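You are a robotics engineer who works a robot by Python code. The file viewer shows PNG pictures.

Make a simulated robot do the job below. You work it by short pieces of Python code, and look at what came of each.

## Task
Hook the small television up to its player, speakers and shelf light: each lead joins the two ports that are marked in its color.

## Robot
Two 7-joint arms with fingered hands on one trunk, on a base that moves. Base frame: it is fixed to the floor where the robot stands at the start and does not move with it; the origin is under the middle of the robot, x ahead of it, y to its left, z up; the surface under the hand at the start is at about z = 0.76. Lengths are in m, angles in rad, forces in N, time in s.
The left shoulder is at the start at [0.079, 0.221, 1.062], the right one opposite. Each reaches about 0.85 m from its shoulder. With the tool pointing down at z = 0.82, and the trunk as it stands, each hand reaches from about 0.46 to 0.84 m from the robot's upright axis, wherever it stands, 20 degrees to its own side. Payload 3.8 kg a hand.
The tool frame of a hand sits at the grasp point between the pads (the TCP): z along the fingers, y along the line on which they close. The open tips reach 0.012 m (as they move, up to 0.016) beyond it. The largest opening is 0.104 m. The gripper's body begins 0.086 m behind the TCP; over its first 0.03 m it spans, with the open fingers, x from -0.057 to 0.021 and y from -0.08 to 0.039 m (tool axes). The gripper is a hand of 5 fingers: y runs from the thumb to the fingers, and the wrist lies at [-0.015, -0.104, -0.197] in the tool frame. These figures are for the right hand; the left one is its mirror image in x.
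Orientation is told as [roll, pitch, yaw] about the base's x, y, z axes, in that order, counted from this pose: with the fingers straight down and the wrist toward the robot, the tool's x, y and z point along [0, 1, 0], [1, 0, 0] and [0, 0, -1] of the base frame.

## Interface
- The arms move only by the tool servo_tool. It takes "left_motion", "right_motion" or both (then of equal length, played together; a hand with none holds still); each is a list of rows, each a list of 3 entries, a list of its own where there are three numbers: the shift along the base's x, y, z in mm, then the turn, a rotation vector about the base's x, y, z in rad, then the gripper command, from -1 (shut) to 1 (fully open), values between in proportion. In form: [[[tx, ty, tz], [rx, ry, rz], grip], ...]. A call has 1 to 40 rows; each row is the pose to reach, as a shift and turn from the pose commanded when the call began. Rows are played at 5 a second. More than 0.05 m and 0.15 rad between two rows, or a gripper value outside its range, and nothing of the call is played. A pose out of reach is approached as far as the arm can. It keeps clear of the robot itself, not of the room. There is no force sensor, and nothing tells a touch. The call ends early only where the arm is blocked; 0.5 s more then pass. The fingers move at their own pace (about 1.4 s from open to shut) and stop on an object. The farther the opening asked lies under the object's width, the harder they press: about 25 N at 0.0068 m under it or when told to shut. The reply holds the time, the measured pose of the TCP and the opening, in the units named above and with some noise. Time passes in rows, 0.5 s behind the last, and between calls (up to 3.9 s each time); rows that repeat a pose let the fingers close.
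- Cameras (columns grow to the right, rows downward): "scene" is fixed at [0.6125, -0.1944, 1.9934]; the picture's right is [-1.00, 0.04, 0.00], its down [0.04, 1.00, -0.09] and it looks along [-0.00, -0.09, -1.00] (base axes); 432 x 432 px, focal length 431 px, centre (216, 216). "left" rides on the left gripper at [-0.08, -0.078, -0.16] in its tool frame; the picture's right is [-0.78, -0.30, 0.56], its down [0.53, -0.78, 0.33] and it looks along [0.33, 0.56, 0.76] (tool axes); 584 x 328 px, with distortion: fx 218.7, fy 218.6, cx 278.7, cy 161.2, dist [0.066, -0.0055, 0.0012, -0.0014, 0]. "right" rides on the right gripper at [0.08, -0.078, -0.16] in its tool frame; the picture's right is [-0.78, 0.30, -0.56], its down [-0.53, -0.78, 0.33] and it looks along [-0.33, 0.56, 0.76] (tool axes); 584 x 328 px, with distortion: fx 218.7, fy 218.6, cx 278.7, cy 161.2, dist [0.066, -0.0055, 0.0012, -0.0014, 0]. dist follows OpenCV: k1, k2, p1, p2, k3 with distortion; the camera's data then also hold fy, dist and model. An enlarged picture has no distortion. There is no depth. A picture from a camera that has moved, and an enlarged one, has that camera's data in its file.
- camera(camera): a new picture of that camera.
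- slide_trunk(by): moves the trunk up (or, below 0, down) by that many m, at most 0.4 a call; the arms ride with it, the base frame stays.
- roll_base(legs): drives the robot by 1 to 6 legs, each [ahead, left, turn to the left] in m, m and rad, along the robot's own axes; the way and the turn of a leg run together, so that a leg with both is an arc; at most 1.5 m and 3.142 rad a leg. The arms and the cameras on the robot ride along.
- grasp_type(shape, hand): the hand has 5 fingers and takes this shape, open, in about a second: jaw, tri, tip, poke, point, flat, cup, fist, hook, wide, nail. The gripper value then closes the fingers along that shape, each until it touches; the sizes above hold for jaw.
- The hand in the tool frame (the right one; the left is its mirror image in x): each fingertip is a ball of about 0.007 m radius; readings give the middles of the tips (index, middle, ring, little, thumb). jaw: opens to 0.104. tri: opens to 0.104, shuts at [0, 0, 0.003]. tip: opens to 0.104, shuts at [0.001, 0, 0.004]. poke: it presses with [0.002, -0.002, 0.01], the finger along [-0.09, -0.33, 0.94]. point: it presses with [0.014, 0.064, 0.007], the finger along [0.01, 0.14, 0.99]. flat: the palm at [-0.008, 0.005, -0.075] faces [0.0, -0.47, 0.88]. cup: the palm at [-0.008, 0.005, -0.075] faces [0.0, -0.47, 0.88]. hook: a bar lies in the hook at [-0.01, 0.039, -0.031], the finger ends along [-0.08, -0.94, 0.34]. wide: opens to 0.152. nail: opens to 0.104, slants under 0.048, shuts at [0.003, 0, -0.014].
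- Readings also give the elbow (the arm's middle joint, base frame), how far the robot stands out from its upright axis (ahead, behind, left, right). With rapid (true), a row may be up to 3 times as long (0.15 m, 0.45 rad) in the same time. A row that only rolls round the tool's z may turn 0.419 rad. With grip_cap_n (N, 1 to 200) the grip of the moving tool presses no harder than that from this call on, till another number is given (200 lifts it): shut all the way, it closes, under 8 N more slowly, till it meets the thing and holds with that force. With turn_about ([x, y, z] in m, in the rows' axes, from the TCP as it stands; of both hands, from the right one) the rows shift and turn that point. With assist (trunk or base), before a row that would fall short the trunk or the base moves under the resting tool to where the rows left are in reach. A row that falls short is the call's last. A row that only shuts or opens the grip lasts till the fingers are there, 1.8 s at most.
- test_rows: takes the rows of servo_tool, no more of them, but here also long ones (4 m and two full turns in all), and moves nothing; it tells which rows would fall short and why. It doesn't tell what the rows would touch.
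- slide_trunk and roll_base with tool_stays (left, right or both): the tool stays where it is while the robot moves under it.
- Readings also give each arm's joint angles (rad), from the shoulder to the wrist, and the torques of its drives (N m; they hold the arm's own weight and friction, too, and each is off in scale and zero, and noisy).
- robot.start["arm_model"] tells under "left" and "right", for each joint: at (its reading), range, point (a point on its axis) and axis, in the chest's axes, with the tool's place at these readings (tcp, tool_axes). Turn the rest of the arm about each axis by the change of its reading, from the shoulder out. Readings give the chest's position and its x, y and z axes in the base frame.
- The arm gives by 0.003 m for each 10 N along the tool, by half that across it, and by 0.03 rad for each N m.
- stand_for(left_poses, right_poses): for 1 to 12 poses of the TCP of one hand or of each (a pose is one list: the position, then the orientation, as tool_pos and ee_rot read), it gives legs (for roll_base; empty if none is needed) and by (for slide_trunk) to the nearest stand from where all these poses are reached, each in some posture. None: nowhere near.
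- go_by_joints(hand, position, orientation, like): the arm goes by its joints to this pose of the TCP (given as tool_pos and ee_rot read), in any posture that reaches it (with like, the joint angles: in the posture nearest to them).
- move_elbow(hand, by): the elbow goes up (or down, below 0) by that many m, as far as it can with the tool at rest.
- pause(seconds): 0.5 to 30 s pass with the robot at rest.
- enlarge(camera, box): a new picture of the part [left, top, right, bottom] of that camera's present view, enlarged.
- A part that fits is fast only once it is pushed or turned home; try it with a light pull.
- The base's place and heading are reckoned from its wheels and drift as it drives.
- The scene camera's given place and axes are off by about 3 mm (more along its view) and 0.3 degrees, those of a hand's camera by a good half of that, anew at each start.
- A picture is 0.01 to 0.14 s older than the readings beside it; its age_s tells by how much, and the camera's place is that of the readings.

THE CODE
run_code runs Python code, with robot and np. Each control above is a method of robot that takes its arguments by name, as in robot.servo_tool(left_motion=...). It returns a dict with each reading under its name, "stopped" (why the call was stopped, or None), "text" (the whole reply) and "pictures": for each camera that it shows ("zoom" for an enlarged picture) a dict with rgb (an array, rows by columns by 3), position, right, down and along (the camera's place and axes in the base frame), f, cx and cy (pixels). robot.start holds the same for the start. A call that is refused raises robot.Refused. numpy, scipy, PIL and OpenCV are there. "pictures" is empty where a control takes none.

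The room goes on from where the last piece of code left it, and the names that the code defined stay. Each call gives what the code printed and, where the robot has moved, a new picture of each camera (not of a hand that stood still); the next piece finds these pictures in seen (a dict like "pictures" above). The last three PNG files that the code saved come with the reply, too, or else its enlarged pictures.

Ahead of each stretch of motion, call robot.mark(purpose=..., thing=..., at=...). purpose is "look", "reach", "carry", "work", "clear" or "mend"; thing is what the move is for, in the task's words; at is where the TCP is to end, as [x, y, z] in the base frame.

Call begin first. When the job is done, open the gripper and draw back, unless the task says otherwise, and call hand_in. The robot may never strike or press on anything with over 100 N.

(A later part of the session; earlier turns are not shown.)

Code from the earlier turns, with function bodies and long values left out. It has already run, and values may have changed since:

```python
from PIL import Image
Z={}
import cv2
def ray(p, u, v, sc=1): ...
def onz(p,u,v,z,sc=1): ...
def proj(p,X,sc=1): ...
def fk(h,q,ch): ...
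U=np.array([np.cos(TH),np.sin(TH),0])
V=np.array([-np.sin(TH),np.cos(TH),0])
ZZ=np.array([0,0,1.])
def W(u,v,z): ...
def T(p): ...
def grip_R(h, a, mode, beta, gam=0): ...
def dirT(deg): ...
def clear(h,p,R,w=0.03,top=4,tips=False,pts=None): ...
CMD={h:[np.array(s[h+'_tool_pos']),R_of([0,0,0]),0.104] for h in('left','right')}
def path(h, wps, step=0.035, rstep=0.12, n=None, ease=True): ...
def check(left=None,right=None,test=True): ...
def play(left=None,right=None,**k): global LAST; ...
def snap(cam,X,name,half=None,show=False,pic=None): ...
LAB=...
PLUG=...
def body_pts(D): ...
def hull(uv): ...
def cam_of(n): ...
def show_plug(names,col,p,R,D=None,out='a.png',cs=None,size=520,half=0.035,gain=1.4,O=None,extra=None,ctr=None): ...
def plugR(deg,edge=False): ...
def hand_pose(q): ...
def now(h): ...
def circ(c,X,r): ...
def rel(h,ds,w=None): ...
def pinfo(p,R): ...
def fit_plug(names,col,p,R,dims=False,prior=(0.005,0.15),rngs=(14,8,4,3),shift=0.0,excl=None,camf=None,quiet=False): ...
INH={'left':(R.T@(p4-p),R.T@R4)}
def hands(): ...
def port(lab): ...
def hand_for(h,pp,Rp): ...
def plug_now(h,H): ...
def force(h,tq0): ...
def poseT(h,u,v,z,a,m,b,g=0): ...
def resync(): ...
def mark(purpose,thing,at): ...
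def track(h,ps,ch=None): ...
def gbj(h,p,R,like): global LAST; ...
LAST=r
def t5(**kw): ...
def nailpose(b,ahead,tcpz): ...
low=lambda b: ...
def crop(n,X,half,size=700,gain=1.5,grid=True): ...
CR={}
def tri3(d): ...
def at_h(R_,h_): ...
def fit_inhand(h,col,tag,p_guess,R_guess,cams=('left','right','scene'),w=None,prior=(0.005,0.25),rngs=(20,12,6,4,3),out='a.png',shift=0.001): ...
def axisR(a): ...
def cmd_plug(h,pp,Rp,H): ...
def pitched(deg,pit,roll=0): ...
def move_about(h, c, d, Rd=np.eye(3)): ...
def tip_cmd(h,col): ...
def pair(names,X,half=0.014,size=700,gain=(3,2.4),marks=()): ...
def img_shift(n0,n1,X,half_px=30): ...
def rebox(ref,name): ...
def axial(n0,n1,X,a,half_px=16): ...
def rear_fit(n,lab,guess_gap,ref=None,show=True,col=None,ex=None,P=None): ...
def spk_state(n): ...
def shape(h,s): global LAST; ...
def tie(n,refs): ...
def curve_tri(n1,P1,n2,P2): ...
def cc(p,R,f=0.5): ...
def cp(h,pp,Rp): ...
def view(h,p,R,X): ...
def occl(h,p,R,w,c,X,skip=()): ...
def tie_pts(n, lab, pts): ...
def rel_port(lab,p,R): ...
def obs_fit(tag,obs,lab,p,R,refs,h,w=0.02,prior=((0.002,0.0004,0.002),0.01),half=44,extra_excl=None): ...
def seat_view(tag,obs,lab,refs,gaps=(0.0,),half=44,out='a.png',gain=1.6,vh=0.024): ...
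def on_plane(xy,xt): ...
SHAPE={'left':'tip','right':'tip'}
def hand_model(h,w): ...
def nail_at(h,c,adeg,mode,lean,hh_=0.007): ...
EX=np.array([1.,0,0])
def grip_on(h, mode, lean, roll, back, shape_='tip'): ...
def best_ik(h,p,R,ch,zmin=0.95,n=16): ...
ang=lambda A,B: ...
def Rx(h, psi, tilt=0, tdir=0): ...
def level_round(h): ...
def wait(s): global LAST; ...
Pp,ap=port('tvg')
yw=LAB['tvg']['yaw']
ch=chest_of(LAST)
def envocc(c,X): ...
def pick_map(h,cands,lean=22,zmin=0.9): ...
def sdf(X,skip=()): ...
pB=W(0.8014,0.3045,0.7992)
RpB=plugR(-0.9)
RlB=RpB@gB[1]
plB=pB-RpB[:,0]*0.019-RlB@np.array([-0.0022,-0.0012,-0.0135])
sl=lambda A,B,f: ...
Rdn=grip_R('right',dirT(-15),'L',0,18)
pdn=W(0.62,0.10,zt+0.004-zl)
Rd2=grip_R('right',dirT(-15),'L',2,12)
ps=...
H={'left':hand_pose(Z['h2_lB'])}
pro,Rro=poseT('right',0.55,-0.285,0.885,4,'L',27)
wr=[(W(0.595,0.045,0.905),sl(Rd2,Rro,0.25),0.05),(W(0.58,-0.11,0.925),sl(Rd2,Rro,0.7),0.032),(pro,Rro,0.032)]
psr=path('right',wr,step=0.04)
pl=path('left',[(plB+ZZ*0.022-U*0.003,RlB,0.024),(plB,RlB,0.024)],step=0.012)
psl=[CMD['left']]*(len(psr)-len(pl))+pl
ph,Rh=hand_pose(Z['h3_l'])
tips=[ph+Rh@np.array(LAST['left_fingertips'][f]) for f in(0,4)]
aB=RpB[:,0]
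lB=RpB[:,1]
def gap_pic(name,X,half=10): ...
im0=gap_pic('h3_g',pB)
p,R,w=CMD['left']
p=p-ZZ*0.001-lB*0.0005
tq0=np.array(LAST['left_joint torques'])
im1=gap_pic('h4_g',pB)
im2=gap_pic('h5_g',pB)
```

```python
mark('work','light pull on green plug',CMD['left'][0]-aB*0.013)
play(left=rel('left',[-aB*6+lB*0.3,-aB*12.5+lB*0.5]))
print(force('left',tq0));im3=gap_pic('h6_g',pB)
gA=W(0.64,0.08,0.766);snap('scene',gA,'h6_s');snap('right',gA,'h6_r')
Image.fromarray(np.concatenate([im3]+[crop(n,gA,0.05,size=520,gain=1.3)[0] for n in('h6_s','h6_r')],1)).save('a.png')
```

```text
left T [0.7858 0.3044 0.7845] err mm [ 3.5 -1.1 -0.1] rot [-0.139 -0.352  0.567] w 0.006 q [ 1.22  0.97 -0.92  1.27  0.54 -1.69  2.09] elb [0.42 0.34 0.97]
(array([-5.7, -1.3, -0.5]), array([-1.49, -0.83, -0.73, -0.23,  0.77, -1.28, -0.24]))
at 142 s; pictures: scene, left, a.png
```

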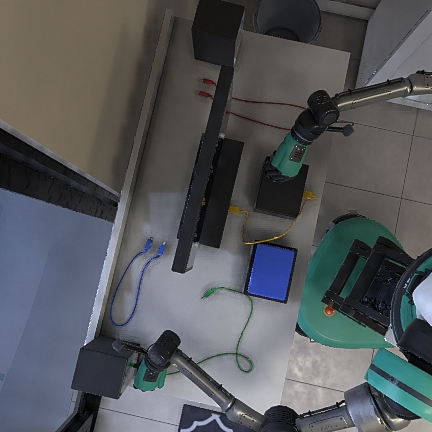

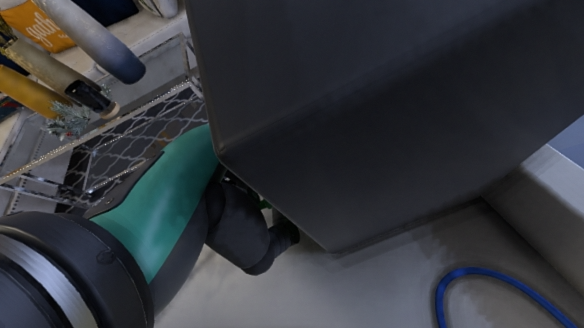

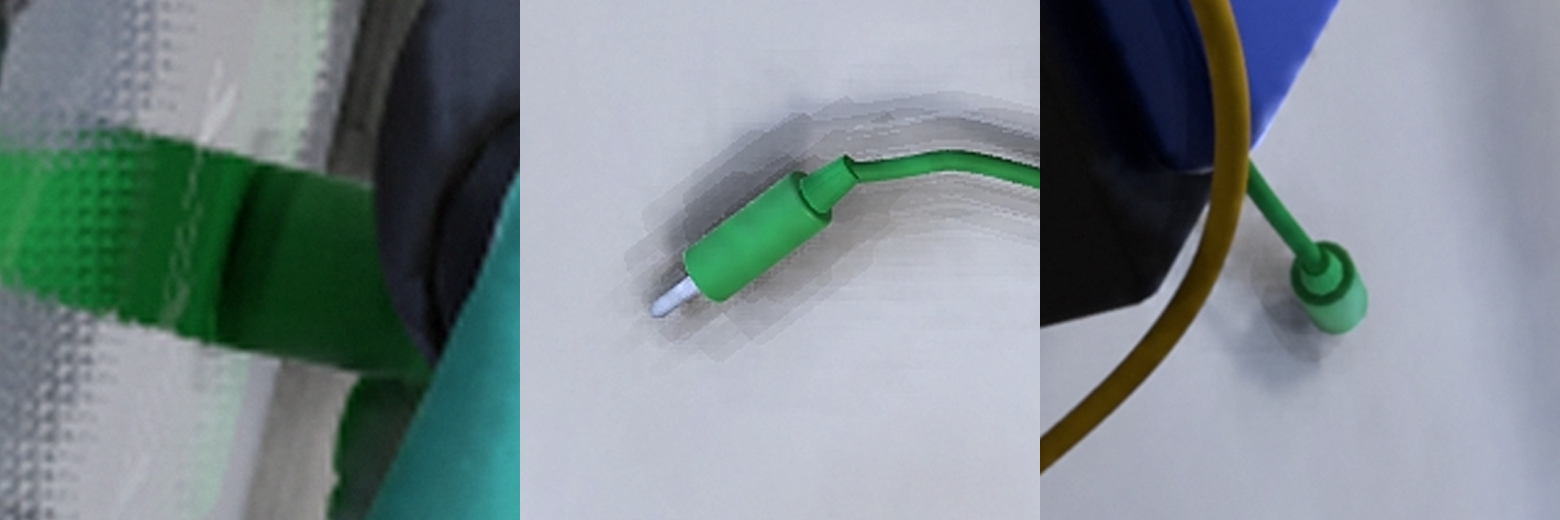

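```python
for n in('h6_s','h6_r'):CR[n]=crop(n,gA,0.05,size=520)
re,e=tri3({'h6_s':(330,168),'h6_r':(275,262)});print(T(re),e)
fr=onz(cam_of('h6_s'),*CR['h6_s'][1](180,283),0.768);a0=(fr-re)/np.linalg.norm(fr-re)
pA,RA,D=fit_plug(['h6_s','h6_r'],'g',fr,axisR(a0),shift=[0.0003,0.0015],rngs=(14,8,4,3),prior=(0.003,0.2))
RA=axisR(RA[:,0]);print(pinfo(pA,RA),'tip',T(pA+RA[:,0]*0.0133),'pinch',T(pA-RA[:,0]*0.018))
show_plug(['h6_s','h6_r'],'g',pA,RA,cs=fit_plug.cs,O=fit_plug.O,half=0.035)
SHAPE['left']='nail'
for lean in(22,26):
    g=grip_on('left','L',lean,0,0.018,'nail');p_,R_=pA+RA@g[0],RA@g[1];b=best_ik('left',p_,R_,ch,0.98,24);print(lean,round(b[0],2),np.round(b[1],2),clear('left',p_,R_,0.024,3,pts=fk('left',b[1],ch)[2]))
for lean in(15,20,24,28):
  for pin_ in(0.018,):
    g=grip_on('left','L',lean,0,pin_,'nail');Rp=plugR(yw)
    print('TV lean',lean,[(back,clear('left',Pp-ap*back+Rp@g[0],Rp@g[1],0.008,2)) for back in(0,0.005,0.016)])
```

```text
[0.6305 0.0591 0.7793] [0.1, 0.1]
fit {'h6_s': (76, 0.07), 'h6_r': (69, 0.13)} shifts [-0.01  0.   -0.51  0.29] sd mm [0.62 0.32 1.32] deg [6.3 0.4 0.4]
front [0.6537 0.086  0.7675] yaw 49.1 pitch -19.2 roll -0.0 tip [0.6619 0.0954 0.7632] pinch [0.6425 0.0731 0.7735]
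22 0.55 [ 1.52  1.31 -1.55  1.97  1.11 -0.76  0.41] [(8, 'table', 'thumb'), (35, 'screen', 'index'), (50, 'lens', 'cam')]
26 0.52 [ 1.58  1.3  -1.62  2.    1.   -0.79  0.48] [(8, 'table', 'thumb'), (36, 'screen', 'index'), (42, 'lens', 'cam')]
TV lean 15 [(0, [(-11, 'tvbase', 'ring'), (12, 'yplug', 'index')]), (0.005, [(-6, 'tvbase', 'ring'), (12, 'yplug', 'index')]), (0.016, [(2, 'tvbase', 'little'), (12, 'yplug', 'index')])]
TV lean 20 [(0, [(-8, 'tvbase', 'ring'), (11, 'yplug', 'index')]), (0.005, [(-3, 'tvbase', 'ring'), (11, 'yplug', 'index')]), (0.016, [(6, 'tvbase', 'little'), (12, 'yplug', 'index')])]
TV lean 24 [(0, [(-6, 'tvbase', 'ring'), (11, 'yplug', 'index')]), (0.005, [(-1, 'tvbase', 'ring'), (11, 'yplug', 'index')]), (0.016, [(9, 'tvbase', 'little'), (11, 'yplug', 'index')])]
TV lean 28 [(0, [(-3, 'tvbase', 'ring'), (10, 'yplug', 'index')]), (0.005, [(2, 'tvbase', 'ring'), (10, 'yplug', 'index')]), (0.016, [(7, 'lens', 'palm'), (10, 'light', 'thumb')])]
at 142 s; pictures: a.png
```

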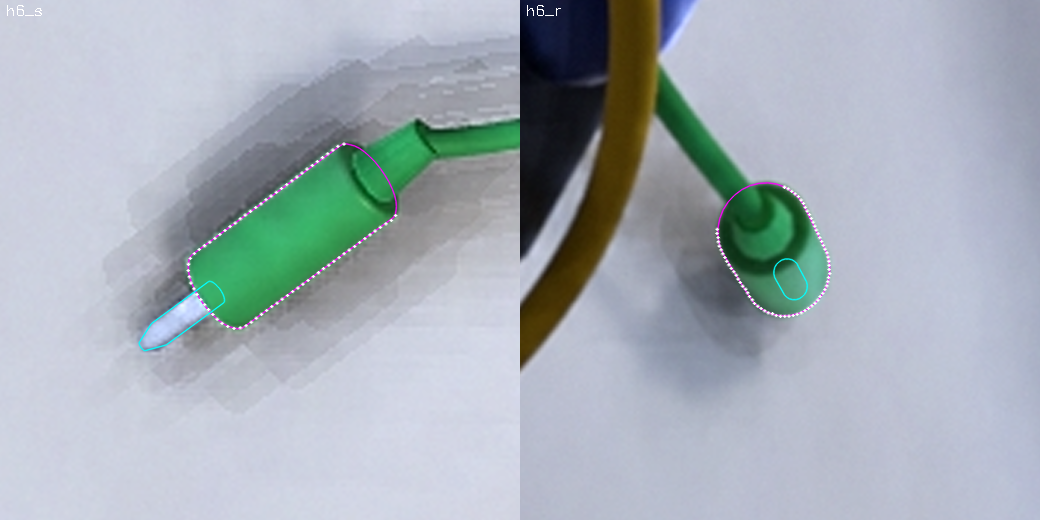

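```python
ph,Rh=hand_pose(now('left'));X=ph+Rh@np.array([0.02,0.005,-0.045])
snap('right',X,'h7_r');snap('left',X,'h7_l',half=80)
A,nm=hand_model('left',0.008);ims=[]
for n in('h7_r','h7_l'):
    CR[n]=crop(n,X,0.05,size=800,gain=2.2);im=CR[n][0].copy()
    for a,k in zip(A,nm):
        if k in('mid','ring','little'):cv2.polylines(im,[np.round(CR[n][2](circ(cam_of(n),ph+Rh@a[:3],a[3]))*8).astype(np.int32)],True,{'mid':(255,0,255),'ring':(0,255,255),'little':(255,255,0)}[k],1,cv2.LINE_AA,3)
    ims.append(im)
Image.fromarray(np.concatenate(ims,1)).save('a.png');Image.fromarray(np.concatenate([CR[n][0] for n in('h7_r','h7_l')],1)).save('b.png');print(LAST['left_fingertips'])
```

```text
[[-0.0038, 0.0086, -0.014], [0.0078, -0.0036, -0.0592], [0.0253, -0.0051, -0.0657], [0.0367, -0.0054, -0.071], [-0.0036, -0.011, -0.0152]]
at 142 s; pictures: a.png, b.png
```

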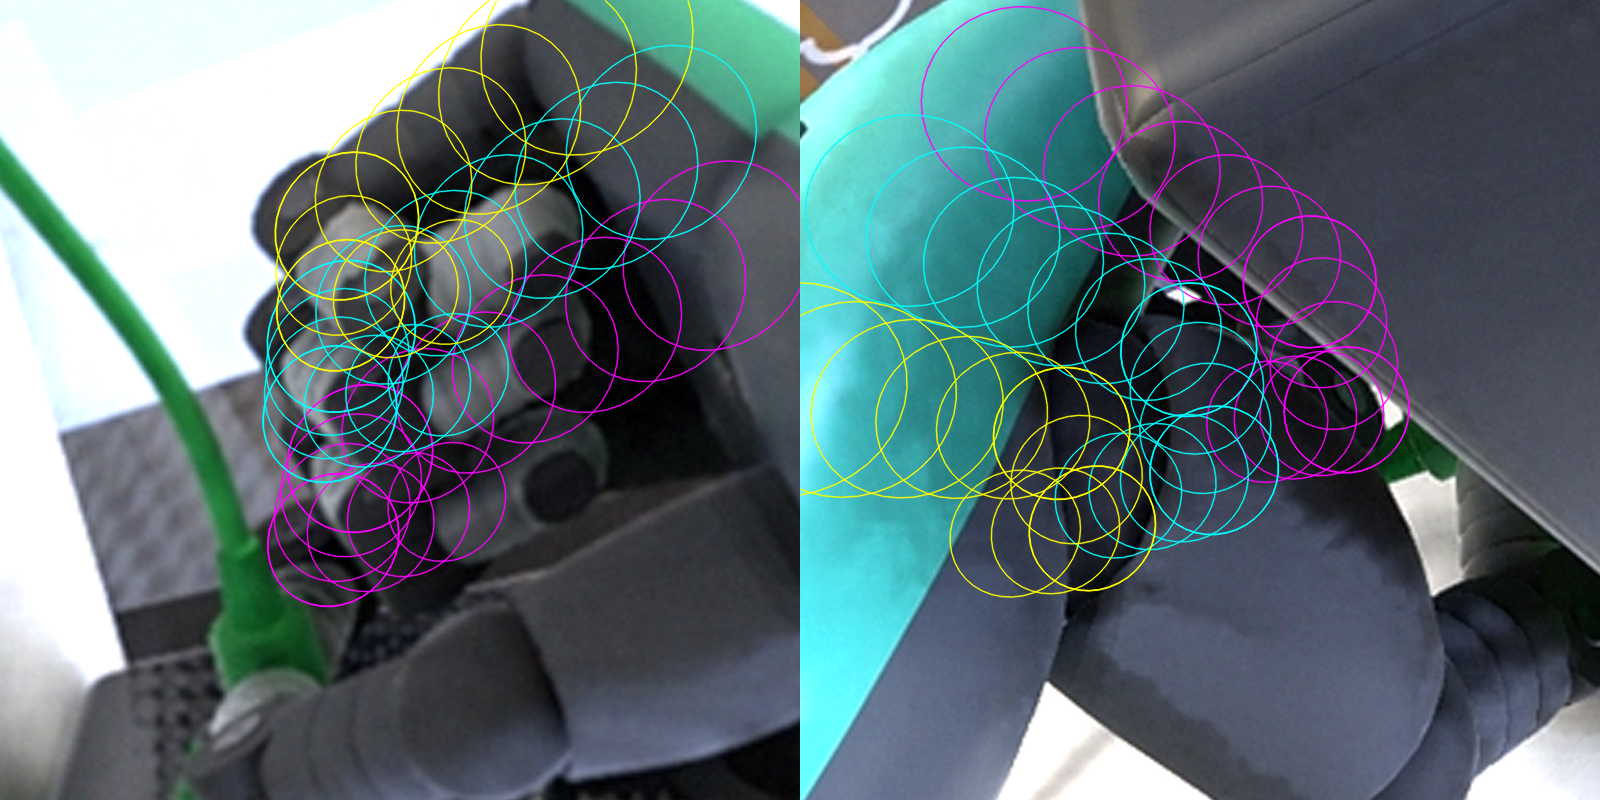

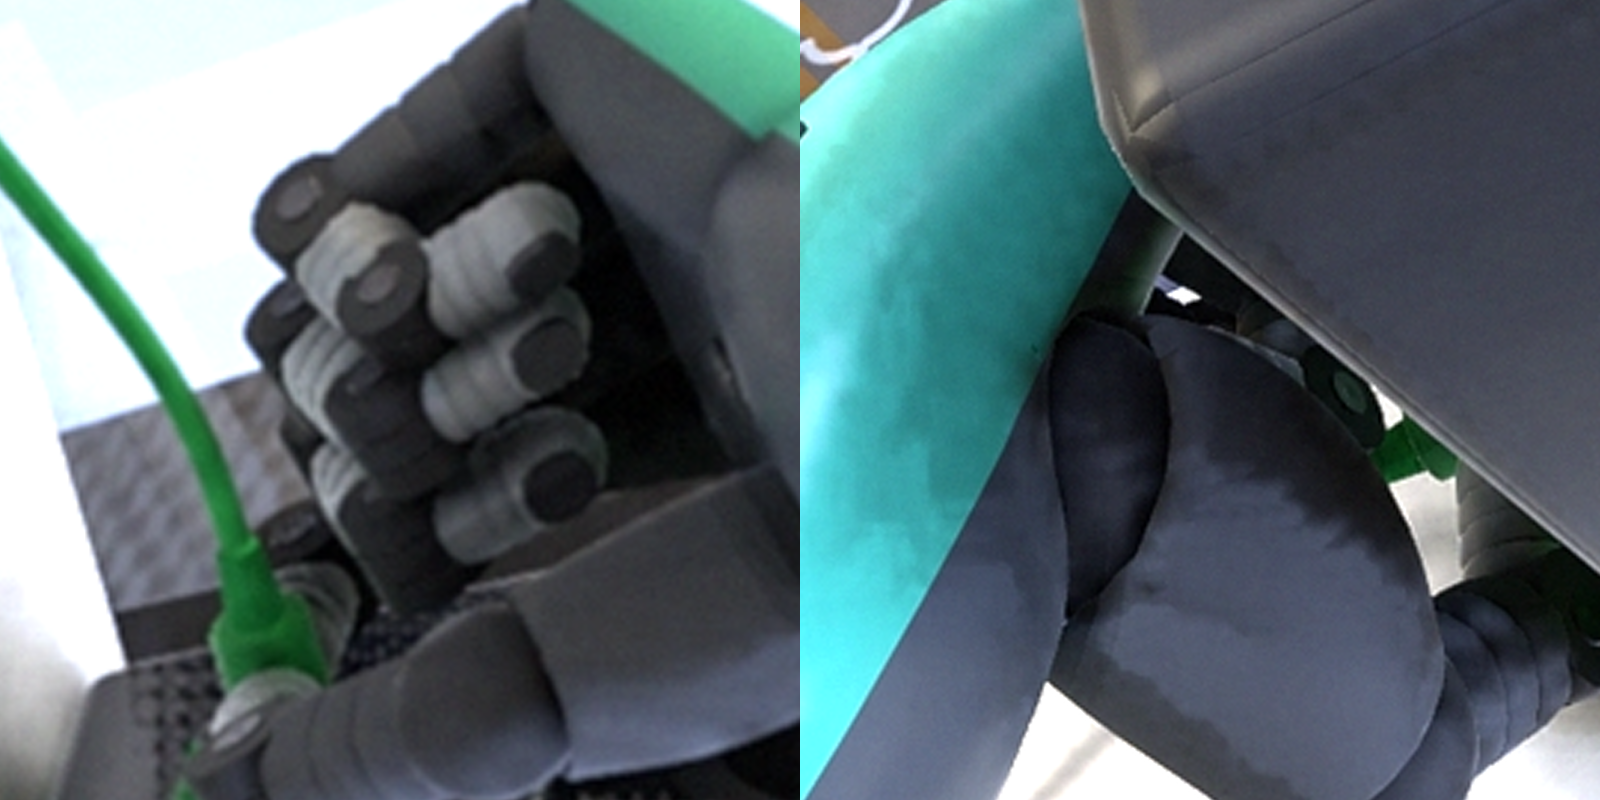

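```python
PINN5=np.array([-0.0028,-0.0010,-0.0132])
RG=RA@grip_R('left',EX,'L',28);pG=pA-RA[:,0]*0.021-RG@PINN5
p,R,w=CMD['left'];p2=p+aB*0.002
wl=[(p2-aB*0.008+ZZ*0.028,R,0.026),(p2-aB*0.055+ZZ*0.07-V*0.015,sl(R,RG,0.1),0.026),(W(0.665,0.18,0.86),sl(R,RG,0.6),0.026),(pG+ZZ*0.035,RG,0.024)]
psl=path('left',wl,step=0.04,rstep=0.135);check(left=psl);track('left',psl)
mark('clear','green plug at left speaker',wl[0][0])
play(left=[(p,R,0.026)]+psl[:2])
mark('reach','green plug',pG)
play(left=path('left',wl[1:],step=0.04,rstep=0.135))
snap('left',pA-RA[:,0]*0.014,'h8_l',half=36);snap('right',pA-RA[:,0]*0.014,'h8_r')
p,R,D=fit_plug(['h8_l','h8_r','h6_s'],'g',pA,RA,shift=[0.0012,0.0015,0.0003],rngs=(14,8,4,3),prior=(0.003,0.1));print(pinfo(p,R))
show_plug(['h8_l','h8_r'],'g',p,R,cs=fit_plug.cs,O=fit_plug.O,half=0.035)
Image.fromarray(gap_pic('h8_g',pB)).save('b.png')
```

```text
left 22 rows; min clear ((16, 'Lspk', 'itip'), 0)
every row is in reach
left fingertips at the last pose, as now bent (base frame): [[0.644, -0.096, 0.81], [0.641, -0.084, 0.856], [0.653, -0.073, 0.866], [0.662, -0.066, 0.873], [0.632, -0.08, 0.812]]
left track: unreachable [] min margin 0.22 max jump 0.16 min clear (16, 'Lspk', 'itip') end elbow [0.37 0.4  1.01] q [ 1.2   1.29 -1.1   2.06  0.99 -0.98  0.4 ]
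left T [0.7614 0.2992 0.8319] err mm [-1.2 -2.6  0.1] rot [-0.168 -0.346  0.56 ] w 0.0257 q [ 1.24  1.08 -0.92  1.46  0.6  -1.77  2.05] elb [0.4  0.36 0.99]
left T [0.6458 0.0731 0.7968] err mm [ 1.2 -0.9 -0. ] rot [-0.367  0.201  0.533] w 0.0242 q [ 1.12  1.27 -1.01  2.05  0.98 -1.    0.38] elb [0.36 0.4  1.01]
fit {'h8_l': (63, 0.53), 'h8_r': (69, 0.09), 'h6_s': (77, 0.1)} shifts [ 2.05  1.17 -2.07  0.57 -0.35 -0.09] sd mm [0.46 0.3  0.84] deg [3.5 0.3 0.2]
front [0.6533 0.0859 0.7679] yaw 49.1 pitch -18.8 roll -1.4
at 148 s; pictures: scene, left, a.png, b.png
```

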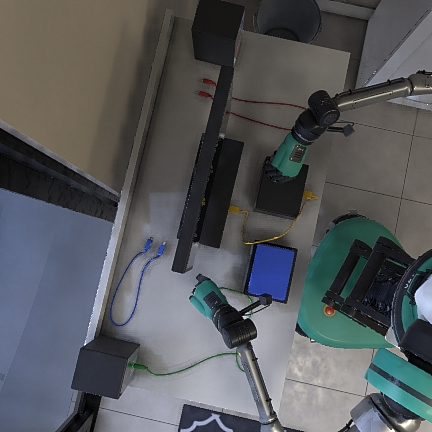

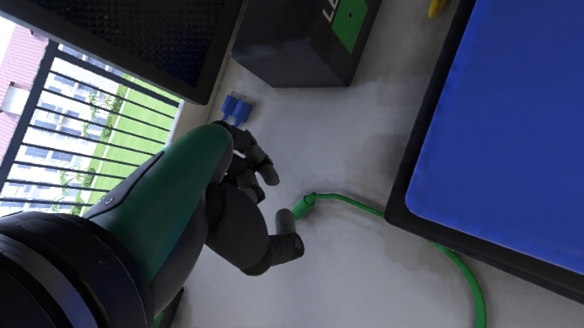

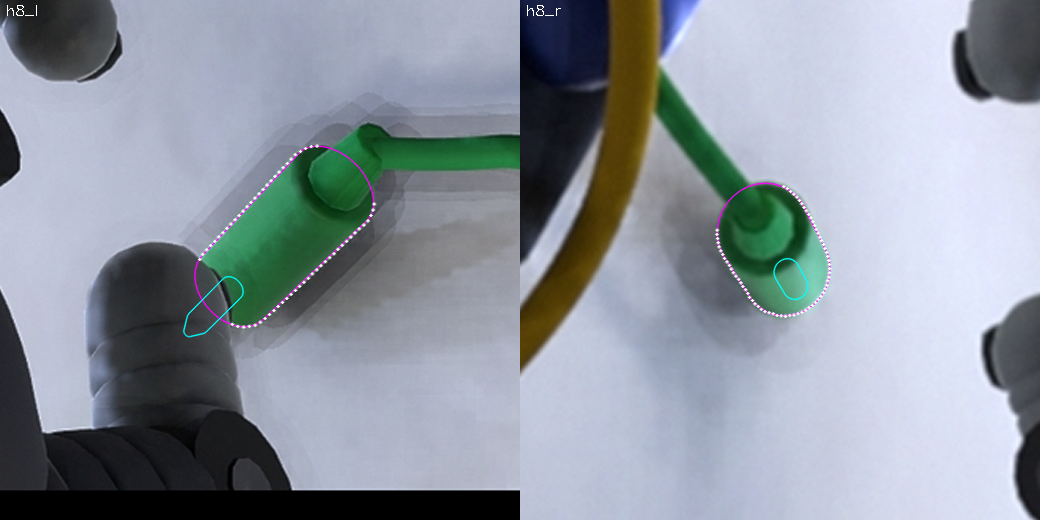

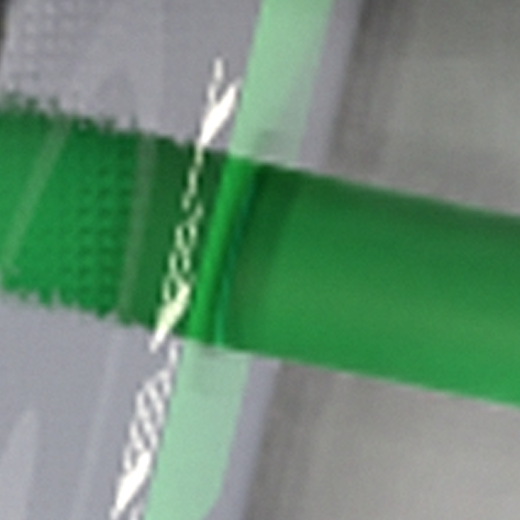

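```python
ps=[(pG+ZZ*d,RG,0.022) for d in(0.024,0.013,0.005,0.001,0)]
play(left=ps)
def pinch_check(tag,h,obs,col,p,R,back,half=0.028,cams=None):
    X=p-R[:,0]*back;nm=[]
    for n in cams or (h,obs):snap(n,X,tag+'_'+n[0],half={h:45,'scene':30}.get(n,27));nm.append(tag+'_'+n[0])
    ph,Rh=hand_pose(Z[nm[0]]);tips=[ph+Rh@np.array(LAST[h+'_fingertips'][f]) for f in(0,4)];E={}
    for n in nm:
        c=cam_of(n);uv=proj(c,np.array(tips));rr=np.array([0.0085*c['f']/((t-c['position'])@c['along']) for t in tips]);E[n]=(lambda x,uv=uv,rr=rr:bool((np.linalg.norm(uv-x,axis=1)<rr).any()))
    p2,R2,D=fit_plug(nm,col,p,R,shift=[0]+[0.0015]*(len(nm)-1),rngs=(16,8,4,3),prior=(0.002,0.03),excl=E)
    print(pinfo(p2,R2),[np.round(1000*R.T@(t-p2),1) for t in tips]);ims=[]
    for n in nm:
        CR[n]=crop(n,X,half,size=760,gain=1.5);im=CR[n][0].copy();f=CR[n][2]
        for t in tips:cv2.polylines(im,[np.round(f(circ(cam_of(n),t,0.0072))*8).astype(np.int32)],True,(255,0,255),1,cv2.LINE_AA,3)
        cv2.polylines(im,[np.round(hull(f(body_pts(PLUG[col])@R2.T+p2))*8).astype(np.int32)],True,(0,255,255),1,cv2.LINE_AA,3)
        cv2.drawMarker(im,tuple(np.round(f(p2-R2[:,0]*back)[0]).astype(int)),(0,255,255),cv2.MARKER_CROSS,12,1)
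        ims.append(im)
    Image.fromarray(np.concatenate(ims,1)).save('a.png');return p2,R2,tips
p2,R2,tips=pinch_check('h9','left','right','g',pA,RA,0.021)
```

```text
left T [0.6452 0.0741 0.7606] err mm [ 0.6  0.1 -1.2] rot [-0.368  0.202  0.535] w 0.0212 q [ 1.06  1.25 -1.04  2.02  0.91 -0.93  0.4 ] elb [0.36 0.39 0.99]
fit {'h9_l': (57, 0.25), 'h9_r': (68, 0.13)} shifts [ 0.    0.   -0.68  1.38] sd mm [0.61 0.31 0.36] deg [1.7 0.2 0.3]
front [0.6518 0.0851 0.7671] yaw 49.5 pitch -19.3 roll 0.4 [array([-18.8, -22.3,   1.2]), array([-20.6,  15.5,   2.8])]
at 149 s; pictures: scene, left, a.png
```

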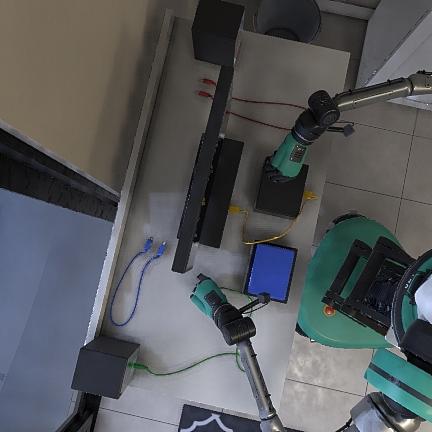

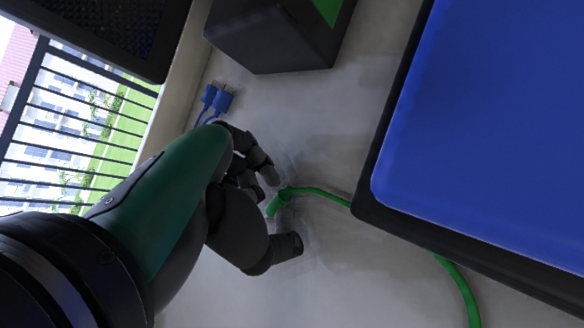

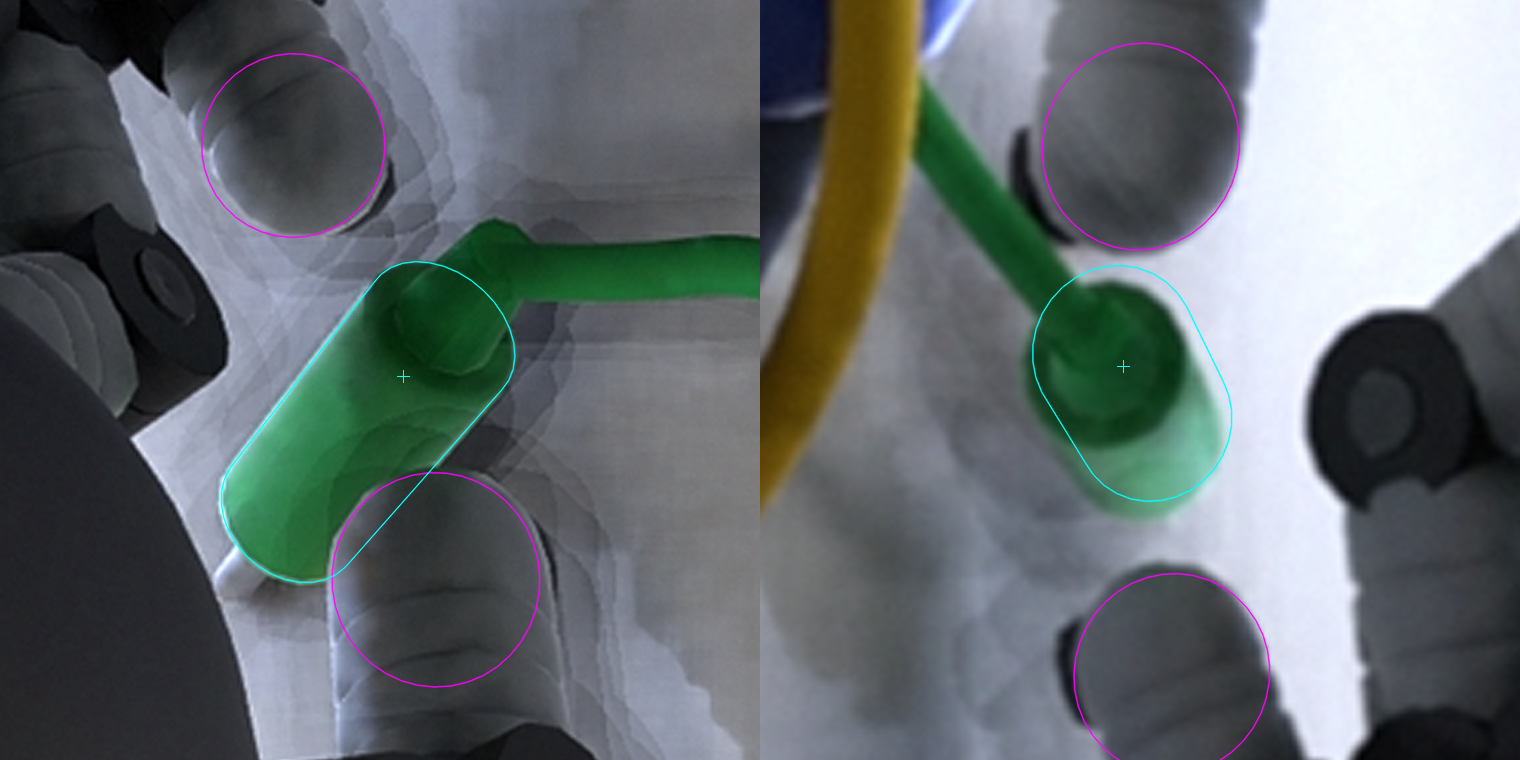

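```python
p,R,w=CMD['left'];p=p-RA[:,2]*0.0016+RA[:,1]*0.0007-RA[:,0]*0.001
play(left=[(p,R,0.022),(p,R,0.0)],grip_cap_n=5)
print(LAST['left_fingertips'])
mark('carry','green plug to television',p+ZZ*0.04)
play(left=rel('left',[[0,0,8],[0,0,20],[0,0,36]],0.0));print(LAST['left_fingertips'])
ph,Rh=hand_pose(now('left'));Rg=Rh@grip_R('left',EX,'L',26).T
pg,Rg,Hl=fit_inhand('left','g','h10',ph+Rh@PINN5+Rg[:,0]*0.021,Rg,cams=('left','right'),rngs=(20,12,6,4,3),prior=(0.002,0.2),shift=0.0015);level_round('left')
for f in(0,4):print('ball in plug frame',np.round(1000*INH['left'][1].T@(np.array(LAST['left_fingertips'][f])-INH['left'][0]),1))
```

```text
left T [0.6421 0.0726 0.7609] err mm [-1.  -0.7  0.3] rot [-0.368  0.202  0.535] w 0.0079 q [ 1.05  1.25 -1.04  2.02  0.9  -0.93  0.41] elb [0.36 0.39 0.99]
[[-0.0043, 0.0095, -0.0139], [0.0094, -0.0039, -0.0506], [0.0248, -0.0061, -0.0602], [0.0367, -0.0074, -0.0657], [-0.003, -0.0132, -0.0158]]
left T [0.6433 0.0726 0.7979] err mm [ 0.2 -0.7  1.3] rot [-0.368  0.201  0.535] w 0.0073 q [ 1.1   1.27 -0.99  2.05  0.97 -1.    0.38] elb [0.36 0.4  1.01]
[[-0.0047, 0.0101, -0.014], [0.0081, -0.0029, -0.0559], [0.0248, -0.0047, -0.0637], [0.0356, -0.0068, -0.0691], [-0.003, -0.0132, -0.0158]]
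fit {'h10_l': (41, 0.11), 'h10_r': (35, 0.2)} shifts [-0.   -0.    0.59  0.43] sd mm [0.84 0.44 0.51] deg [7.  0.4 0.6]
front [0.6515 0.0851 0.801 ] yaw 50.9 pitch -18.1 roll 1.1 | in hand front mm [15.3 -3.1 -2.9] axis [ 0.892 -0.03   0.452]
ball in plug frame [-23.2 -12.5   0.8]
ball in plug frame [-21.8  10.8   3.2]
at 152 s; pictures: scene, left, a.png
```

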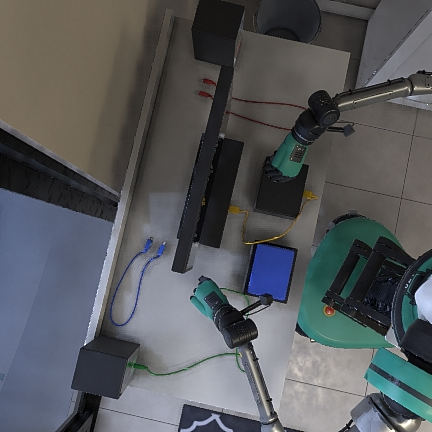

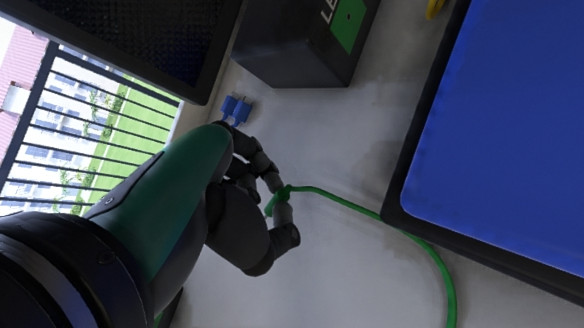

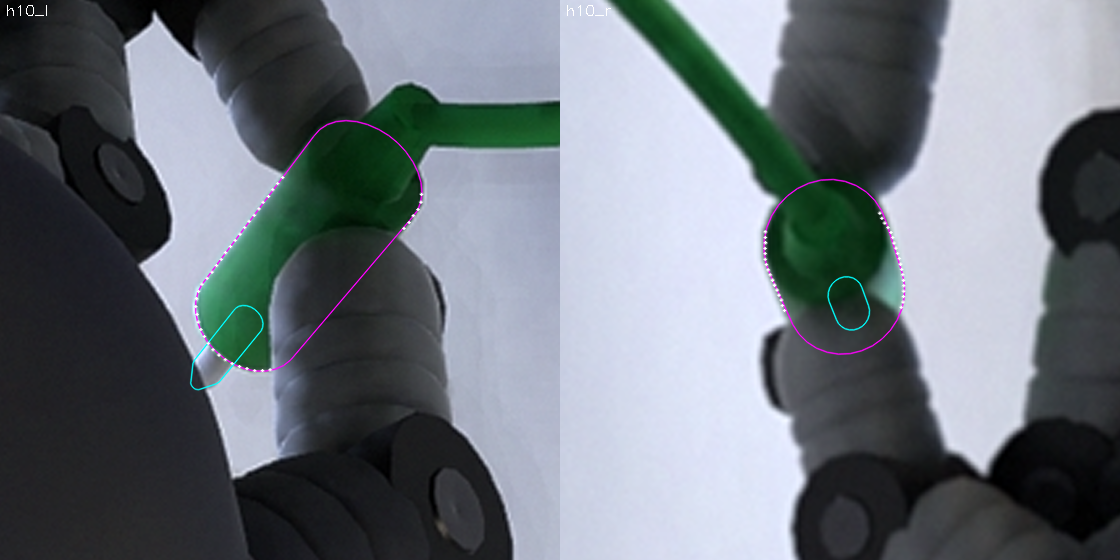

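```python
Xy=W(0.585,-0.11,0.81);snap('scene',Xy,'h11_s');snap('right',Xy,'h11_r',half=60)
ims=[]
for n in('h11_s','h11_r'):CR[n]=crop(n,Xy,0.085,size=800,gain=1.5);ims.append(CR[n][0])
Image.fromarray(np.concatenate(ims,1)).save('a.png')
```

```text
at 152 s; pictures: a.png
```

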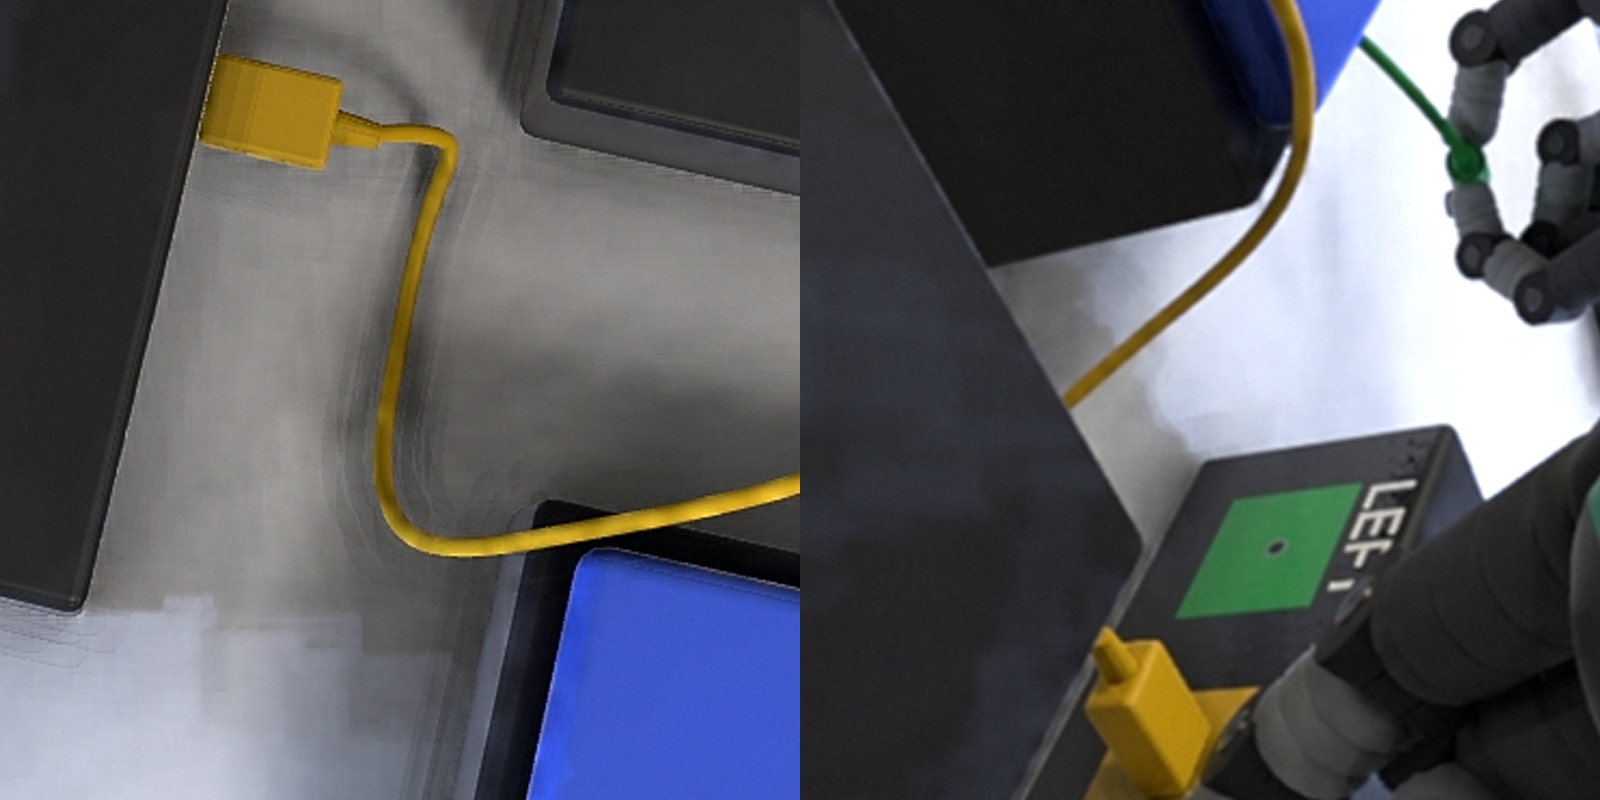

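```python
YC=curve_tri('h11_r',[(275,398),(340,338),(410,280),(465,222),(497,160),(504,100),(493,30)],'h11_s',[(440,185),(412,280),(392,380),(383,460),(395,518),(430,545),(500,547),(600,528),(700,507),(790,488)])
for X,e in YC:print(T(X),e)
YP=np.array([X for X,e in YC]);YP=np.array([YP[i]+(YP[i+1]-YP[i])*t for i in range(len(YP)-1) for t in(0,.33,.66)]+[YP[-1]])
def cord_clear(h,p,R,w,P):
    A,nm=hand_model(h,w);X=A[:,:3]@R.T+p;d=np.linalg.norm(X[:,None]-P[None],axis=2)-A[:,3][:,None]-0.0018;i,j=np.unravel_index(d.argmin(),d.shape);return round(d[i,j]*1000),nm[i],np.round(T(P[j]),3)
Pp,ap=port('tvg');lv=np.cross(ZZ,ap);yw=LAB['tvg']['yaw']
for back,up,pit in((0,0,2),(0,0,0),(0.004,0,0),(0.016,0,-4),(0.020,0.008,-6),(0.022,0.02,-8)):
    pf,Rf=hand_for('left',Pp-ap*back+ZZ*up,pitched(yw,pit));print(back,up,pit,clear('left',pf,Rf,0.008,3),cord_clear('left',pf,Rf,0.008,YP))
```

```text
[ 0.5846 -0.1015  0.7737] [0.0, 0.0]
[ 0.581  -0.0876  0.7876] [0.0, 0.0]
[ 0.5739 -0.0815  0.8073] [0.1, 0.1]
[ 0.5632 -0.0816  0.826 ] [0.0, 0.0]
[ 0.549  -0.0869  0.8415] [0.1, 0.1]
[ 0.5346 -0.0931  0.8513] [0.0, 0.0]
[ 0.5184 -0.1002  0.8583] [0.1, 0.1]
0 0 2 [(-1, 'tvbase', 'ring'), (9, 'yplug', 'index'), (17, 'lens', 'palm')] (19, 'thumb', array([ 0.563, -0.082,  0.826]))
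0 0 0 [(-2, 'tvbase', 'ring'), (10, 'yplug', 'index'), (21, 'lens', 'palm')] (21, 'thumb', array([ 0.563, -0.082,  0.826]))
0.004 0 0 [(2, 'tvbase', 'ring'), (10, 'yplug', 'index'), (17, 'lens', 'palm')] (18, 'thumb', array([ 0.563, -0.082,  0.826]))
0.016 0 -4 [(10, 'tvbase', 'little'), (13, 'yplug', 'index'), (14, 'lens', 'palm')] (16, 'thumb', array([ 0.559, -0.083,  0.831]))
0.02 0.008 -6 [(16, 'lens', 'thumb'), (16, 'tvbase', 'ring'), (19, 'yplug', 'index')] (18, 'ttip', array([ 0.576, -0.084,  0.801]))
0.022 0.02 -8 [(21, 'lens', 'thumb'), (23, 'tvbase', 'ring'), (28, 'yplug', 'index')] (21, 'thumb', array([ 0.574, -0.081,  0.807]))
at 152 s; pictures: none, as the robot has not moved
```

```python
wl=[cp('left',W(0.63,0.05,0.835),pitched(30,-14)),cp('left',W(0.617,-0.04,0.84),pitched(8,-8)),cp('left',Pp-ap*0.022+ZZ*0.022+lv*0.006,pitched(yw,-5)),cp('left',Pp-ap*0.020+ZZ*0.006,pitched(yw,-3))]
psl=path('left',wl,step=0.028,rstep=0.11);check(left=psl,right=[CMD['right']]*len(psl));track('left',psl)
play(left=psl,grip_cap_n=6)
print(LAST['left_fingertips'])
H=hands();pg,Rg=plug_now('left',H)
pg,Rg,Hl=fit_inhand('left','g','h12',pg,Rg,rngs=(20,12,6,4,3),prior=(0.002,0.2),shift=0.0015)
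snap('right',Pp-ap*0.01,'h12_R');snap('left',Pp-ap*0.01,'h12_L',half=70);snap('scene',Pp-ap*0.01,'h12_S',half=16)
Image.fromarray(np.concatenate([crop(n,Pp-ap*0.012,0.04,size=600,gain=1.7)[0] for n in('h12_L','h12_R','h12_S')],1)).save('b.png')
```

```text
left 12 rows; min clear ((12, 'lens', 'thumb'), 11)
right 12 rows; min clear ((42, 'player', 'itip'), 0)
hands apart 119
every row is in reach
left fingertips at the last pose, as now bent (base frame): [[0.554, -0.25, 0.807], [0.552, -0.235, 0.852], [0.565, -0.237, 0.865], [0.573, -0.238, 0.874], [0.561, -0.228, 0.81]]
right fingertips at the last pose, as now bent (base frame): [[0.469, -0.388, 0.886], [0.449, -0.412, 0.935], [0.459, -0.416, 0.95], [0.467, -0.419, 0.961], [0.46, -0.434, 0.887]]
left track: unreachable [] min margin 0.4 max jump 0.11 min clear (12, 'lens', 'thumb') end elbow [0.44 0.32 1.03] q [ 1.66  0.95 -1.63  1.95  1.22 -0.7  -0.34]
left T [ 0.6085 -0.0991  0.7972] err mm [ 1.3 -1.5  0.9] rot [-0.198  0.455  0.462] w 0.0069 q [ 1.22  0.89 -1.11  1.95  1.11 -0.93 -0.47] elb [0.42 0.32 0.96]
[[-0.0034, 0.0092, -0.0133], [0.0083, -0.003, -0.0584], [0.0249, -0.005, -0.0656], [0.0371, -0.006, -0.0703], [-0.0015, -0.0131, -0.0146]]
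fit {'h12_l': (37, 0.66), 'h12_r': (30, 1.1), 'h12_s': (6, 0.53)} shifts [ 0.   -0.    0.36  2.    1.93 -0.44] sd mm [0.73 0.42 0.44] deg [8.5 1.4 1.4]
front [ 0.6218 -0.0963  0.8081] yaw 5.7 pitch 10.4 roll -2.3 | in hand front mm [17.  -3.2 -3.8] axis [ 0.961 -0.154  0.232]
at 155 s; pictures: scene, left, a.png, b.png
```

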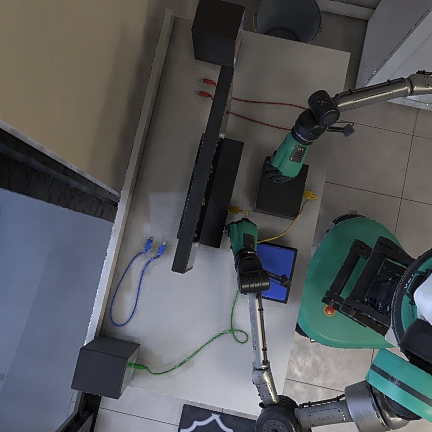

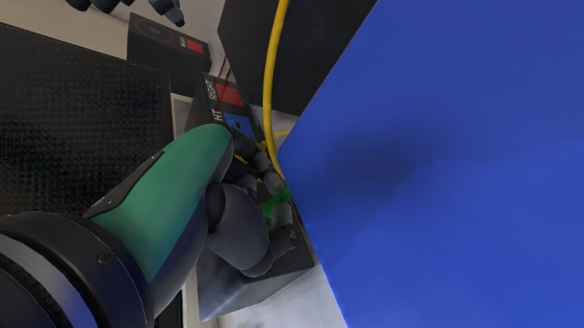

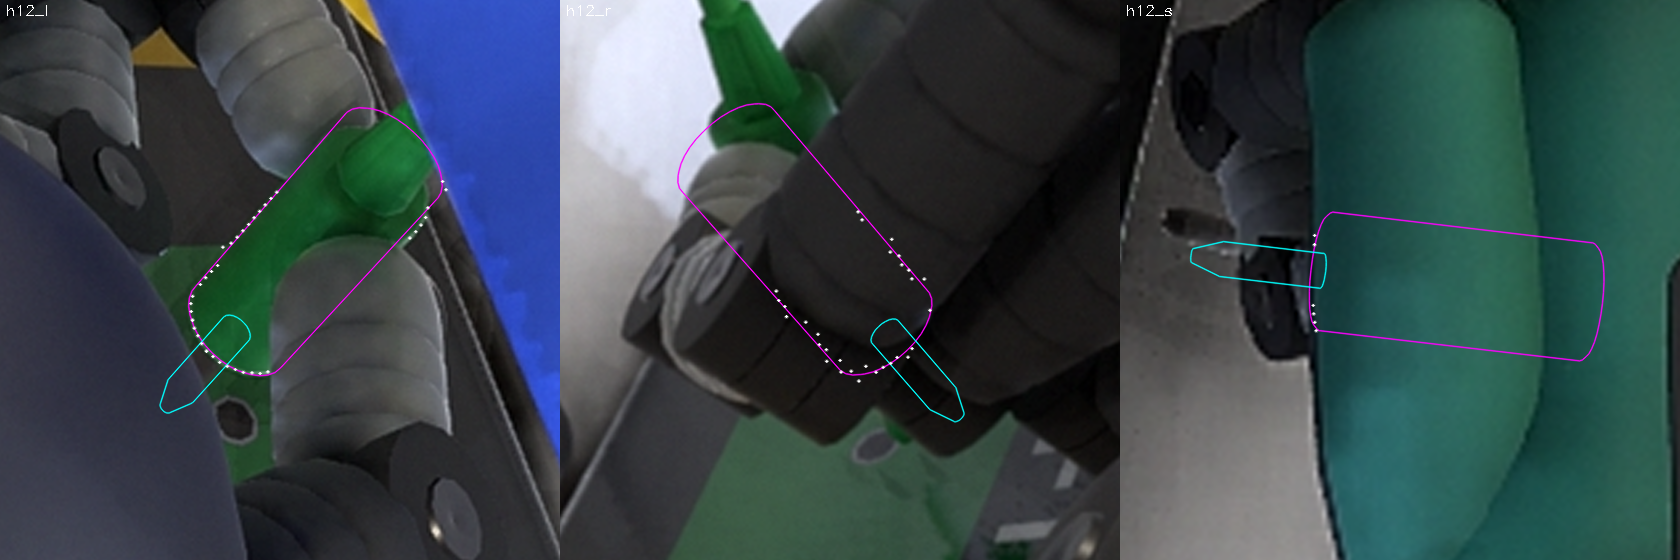

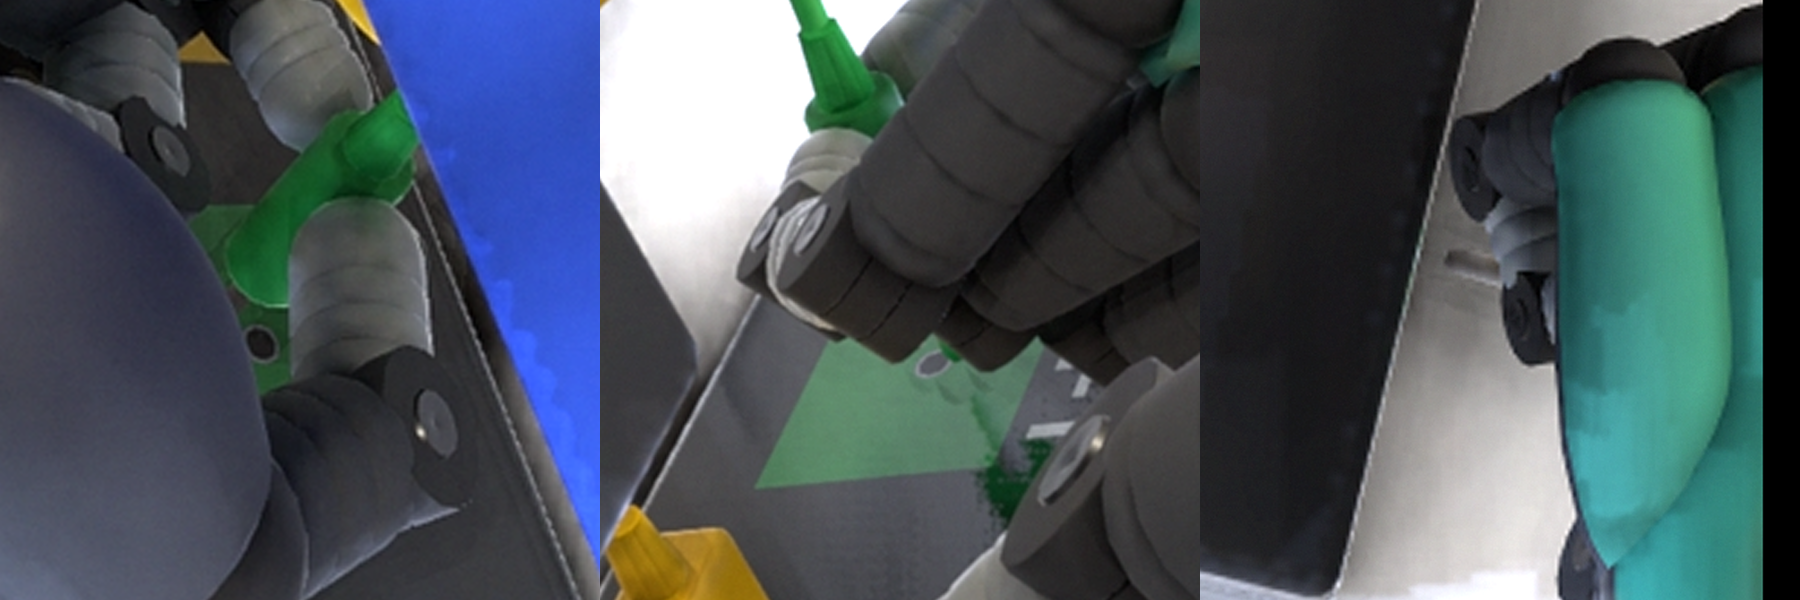

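```python
def zooms(specs,out='a.png',size=600):
    ims=[]
    for k,(n,X,half,g) in specs.items():
        CR[k]=crop(n,X,half,size=size,gain=g);ZK[k]=n;im=CR[k][0].copy()
        for t in range(0,size,100):
            cv2.line(im,(t,0),(t,8),(255,255,0));cv2.line(im,(0,t),(8,t),(255,255,0))
        cv2.putText(im,k,(12,24),0,0.6,(255,255,0));ims.append(im)
    if len(ims)==4:im=np.concatenate([np.concatenate(ims[:2],1),np.concatenate(ims[2:],1)],0)
    else:im=np.concatenate(ims,1)
    Image.fromarray(im).save(out)
ZK={}
def rk(k,xy,c=None):return ray(c or cam_of(ZK[k]),*CR[k][1](*xy))
zooms({'Rt':('h12_R',Pp-ap*0.002,0.012,2.2),'St':('h12_S',Pp-ap*0.004,0.012,2.2),'Rr':('h12_R',Pp-ap*0.047+ZZ*0.006,0.016,1.8),'Lh':('h12_L',Pp-ap*0.02,0.025,2.0)})
```

```text
at 155 s; pictures: a.png
```

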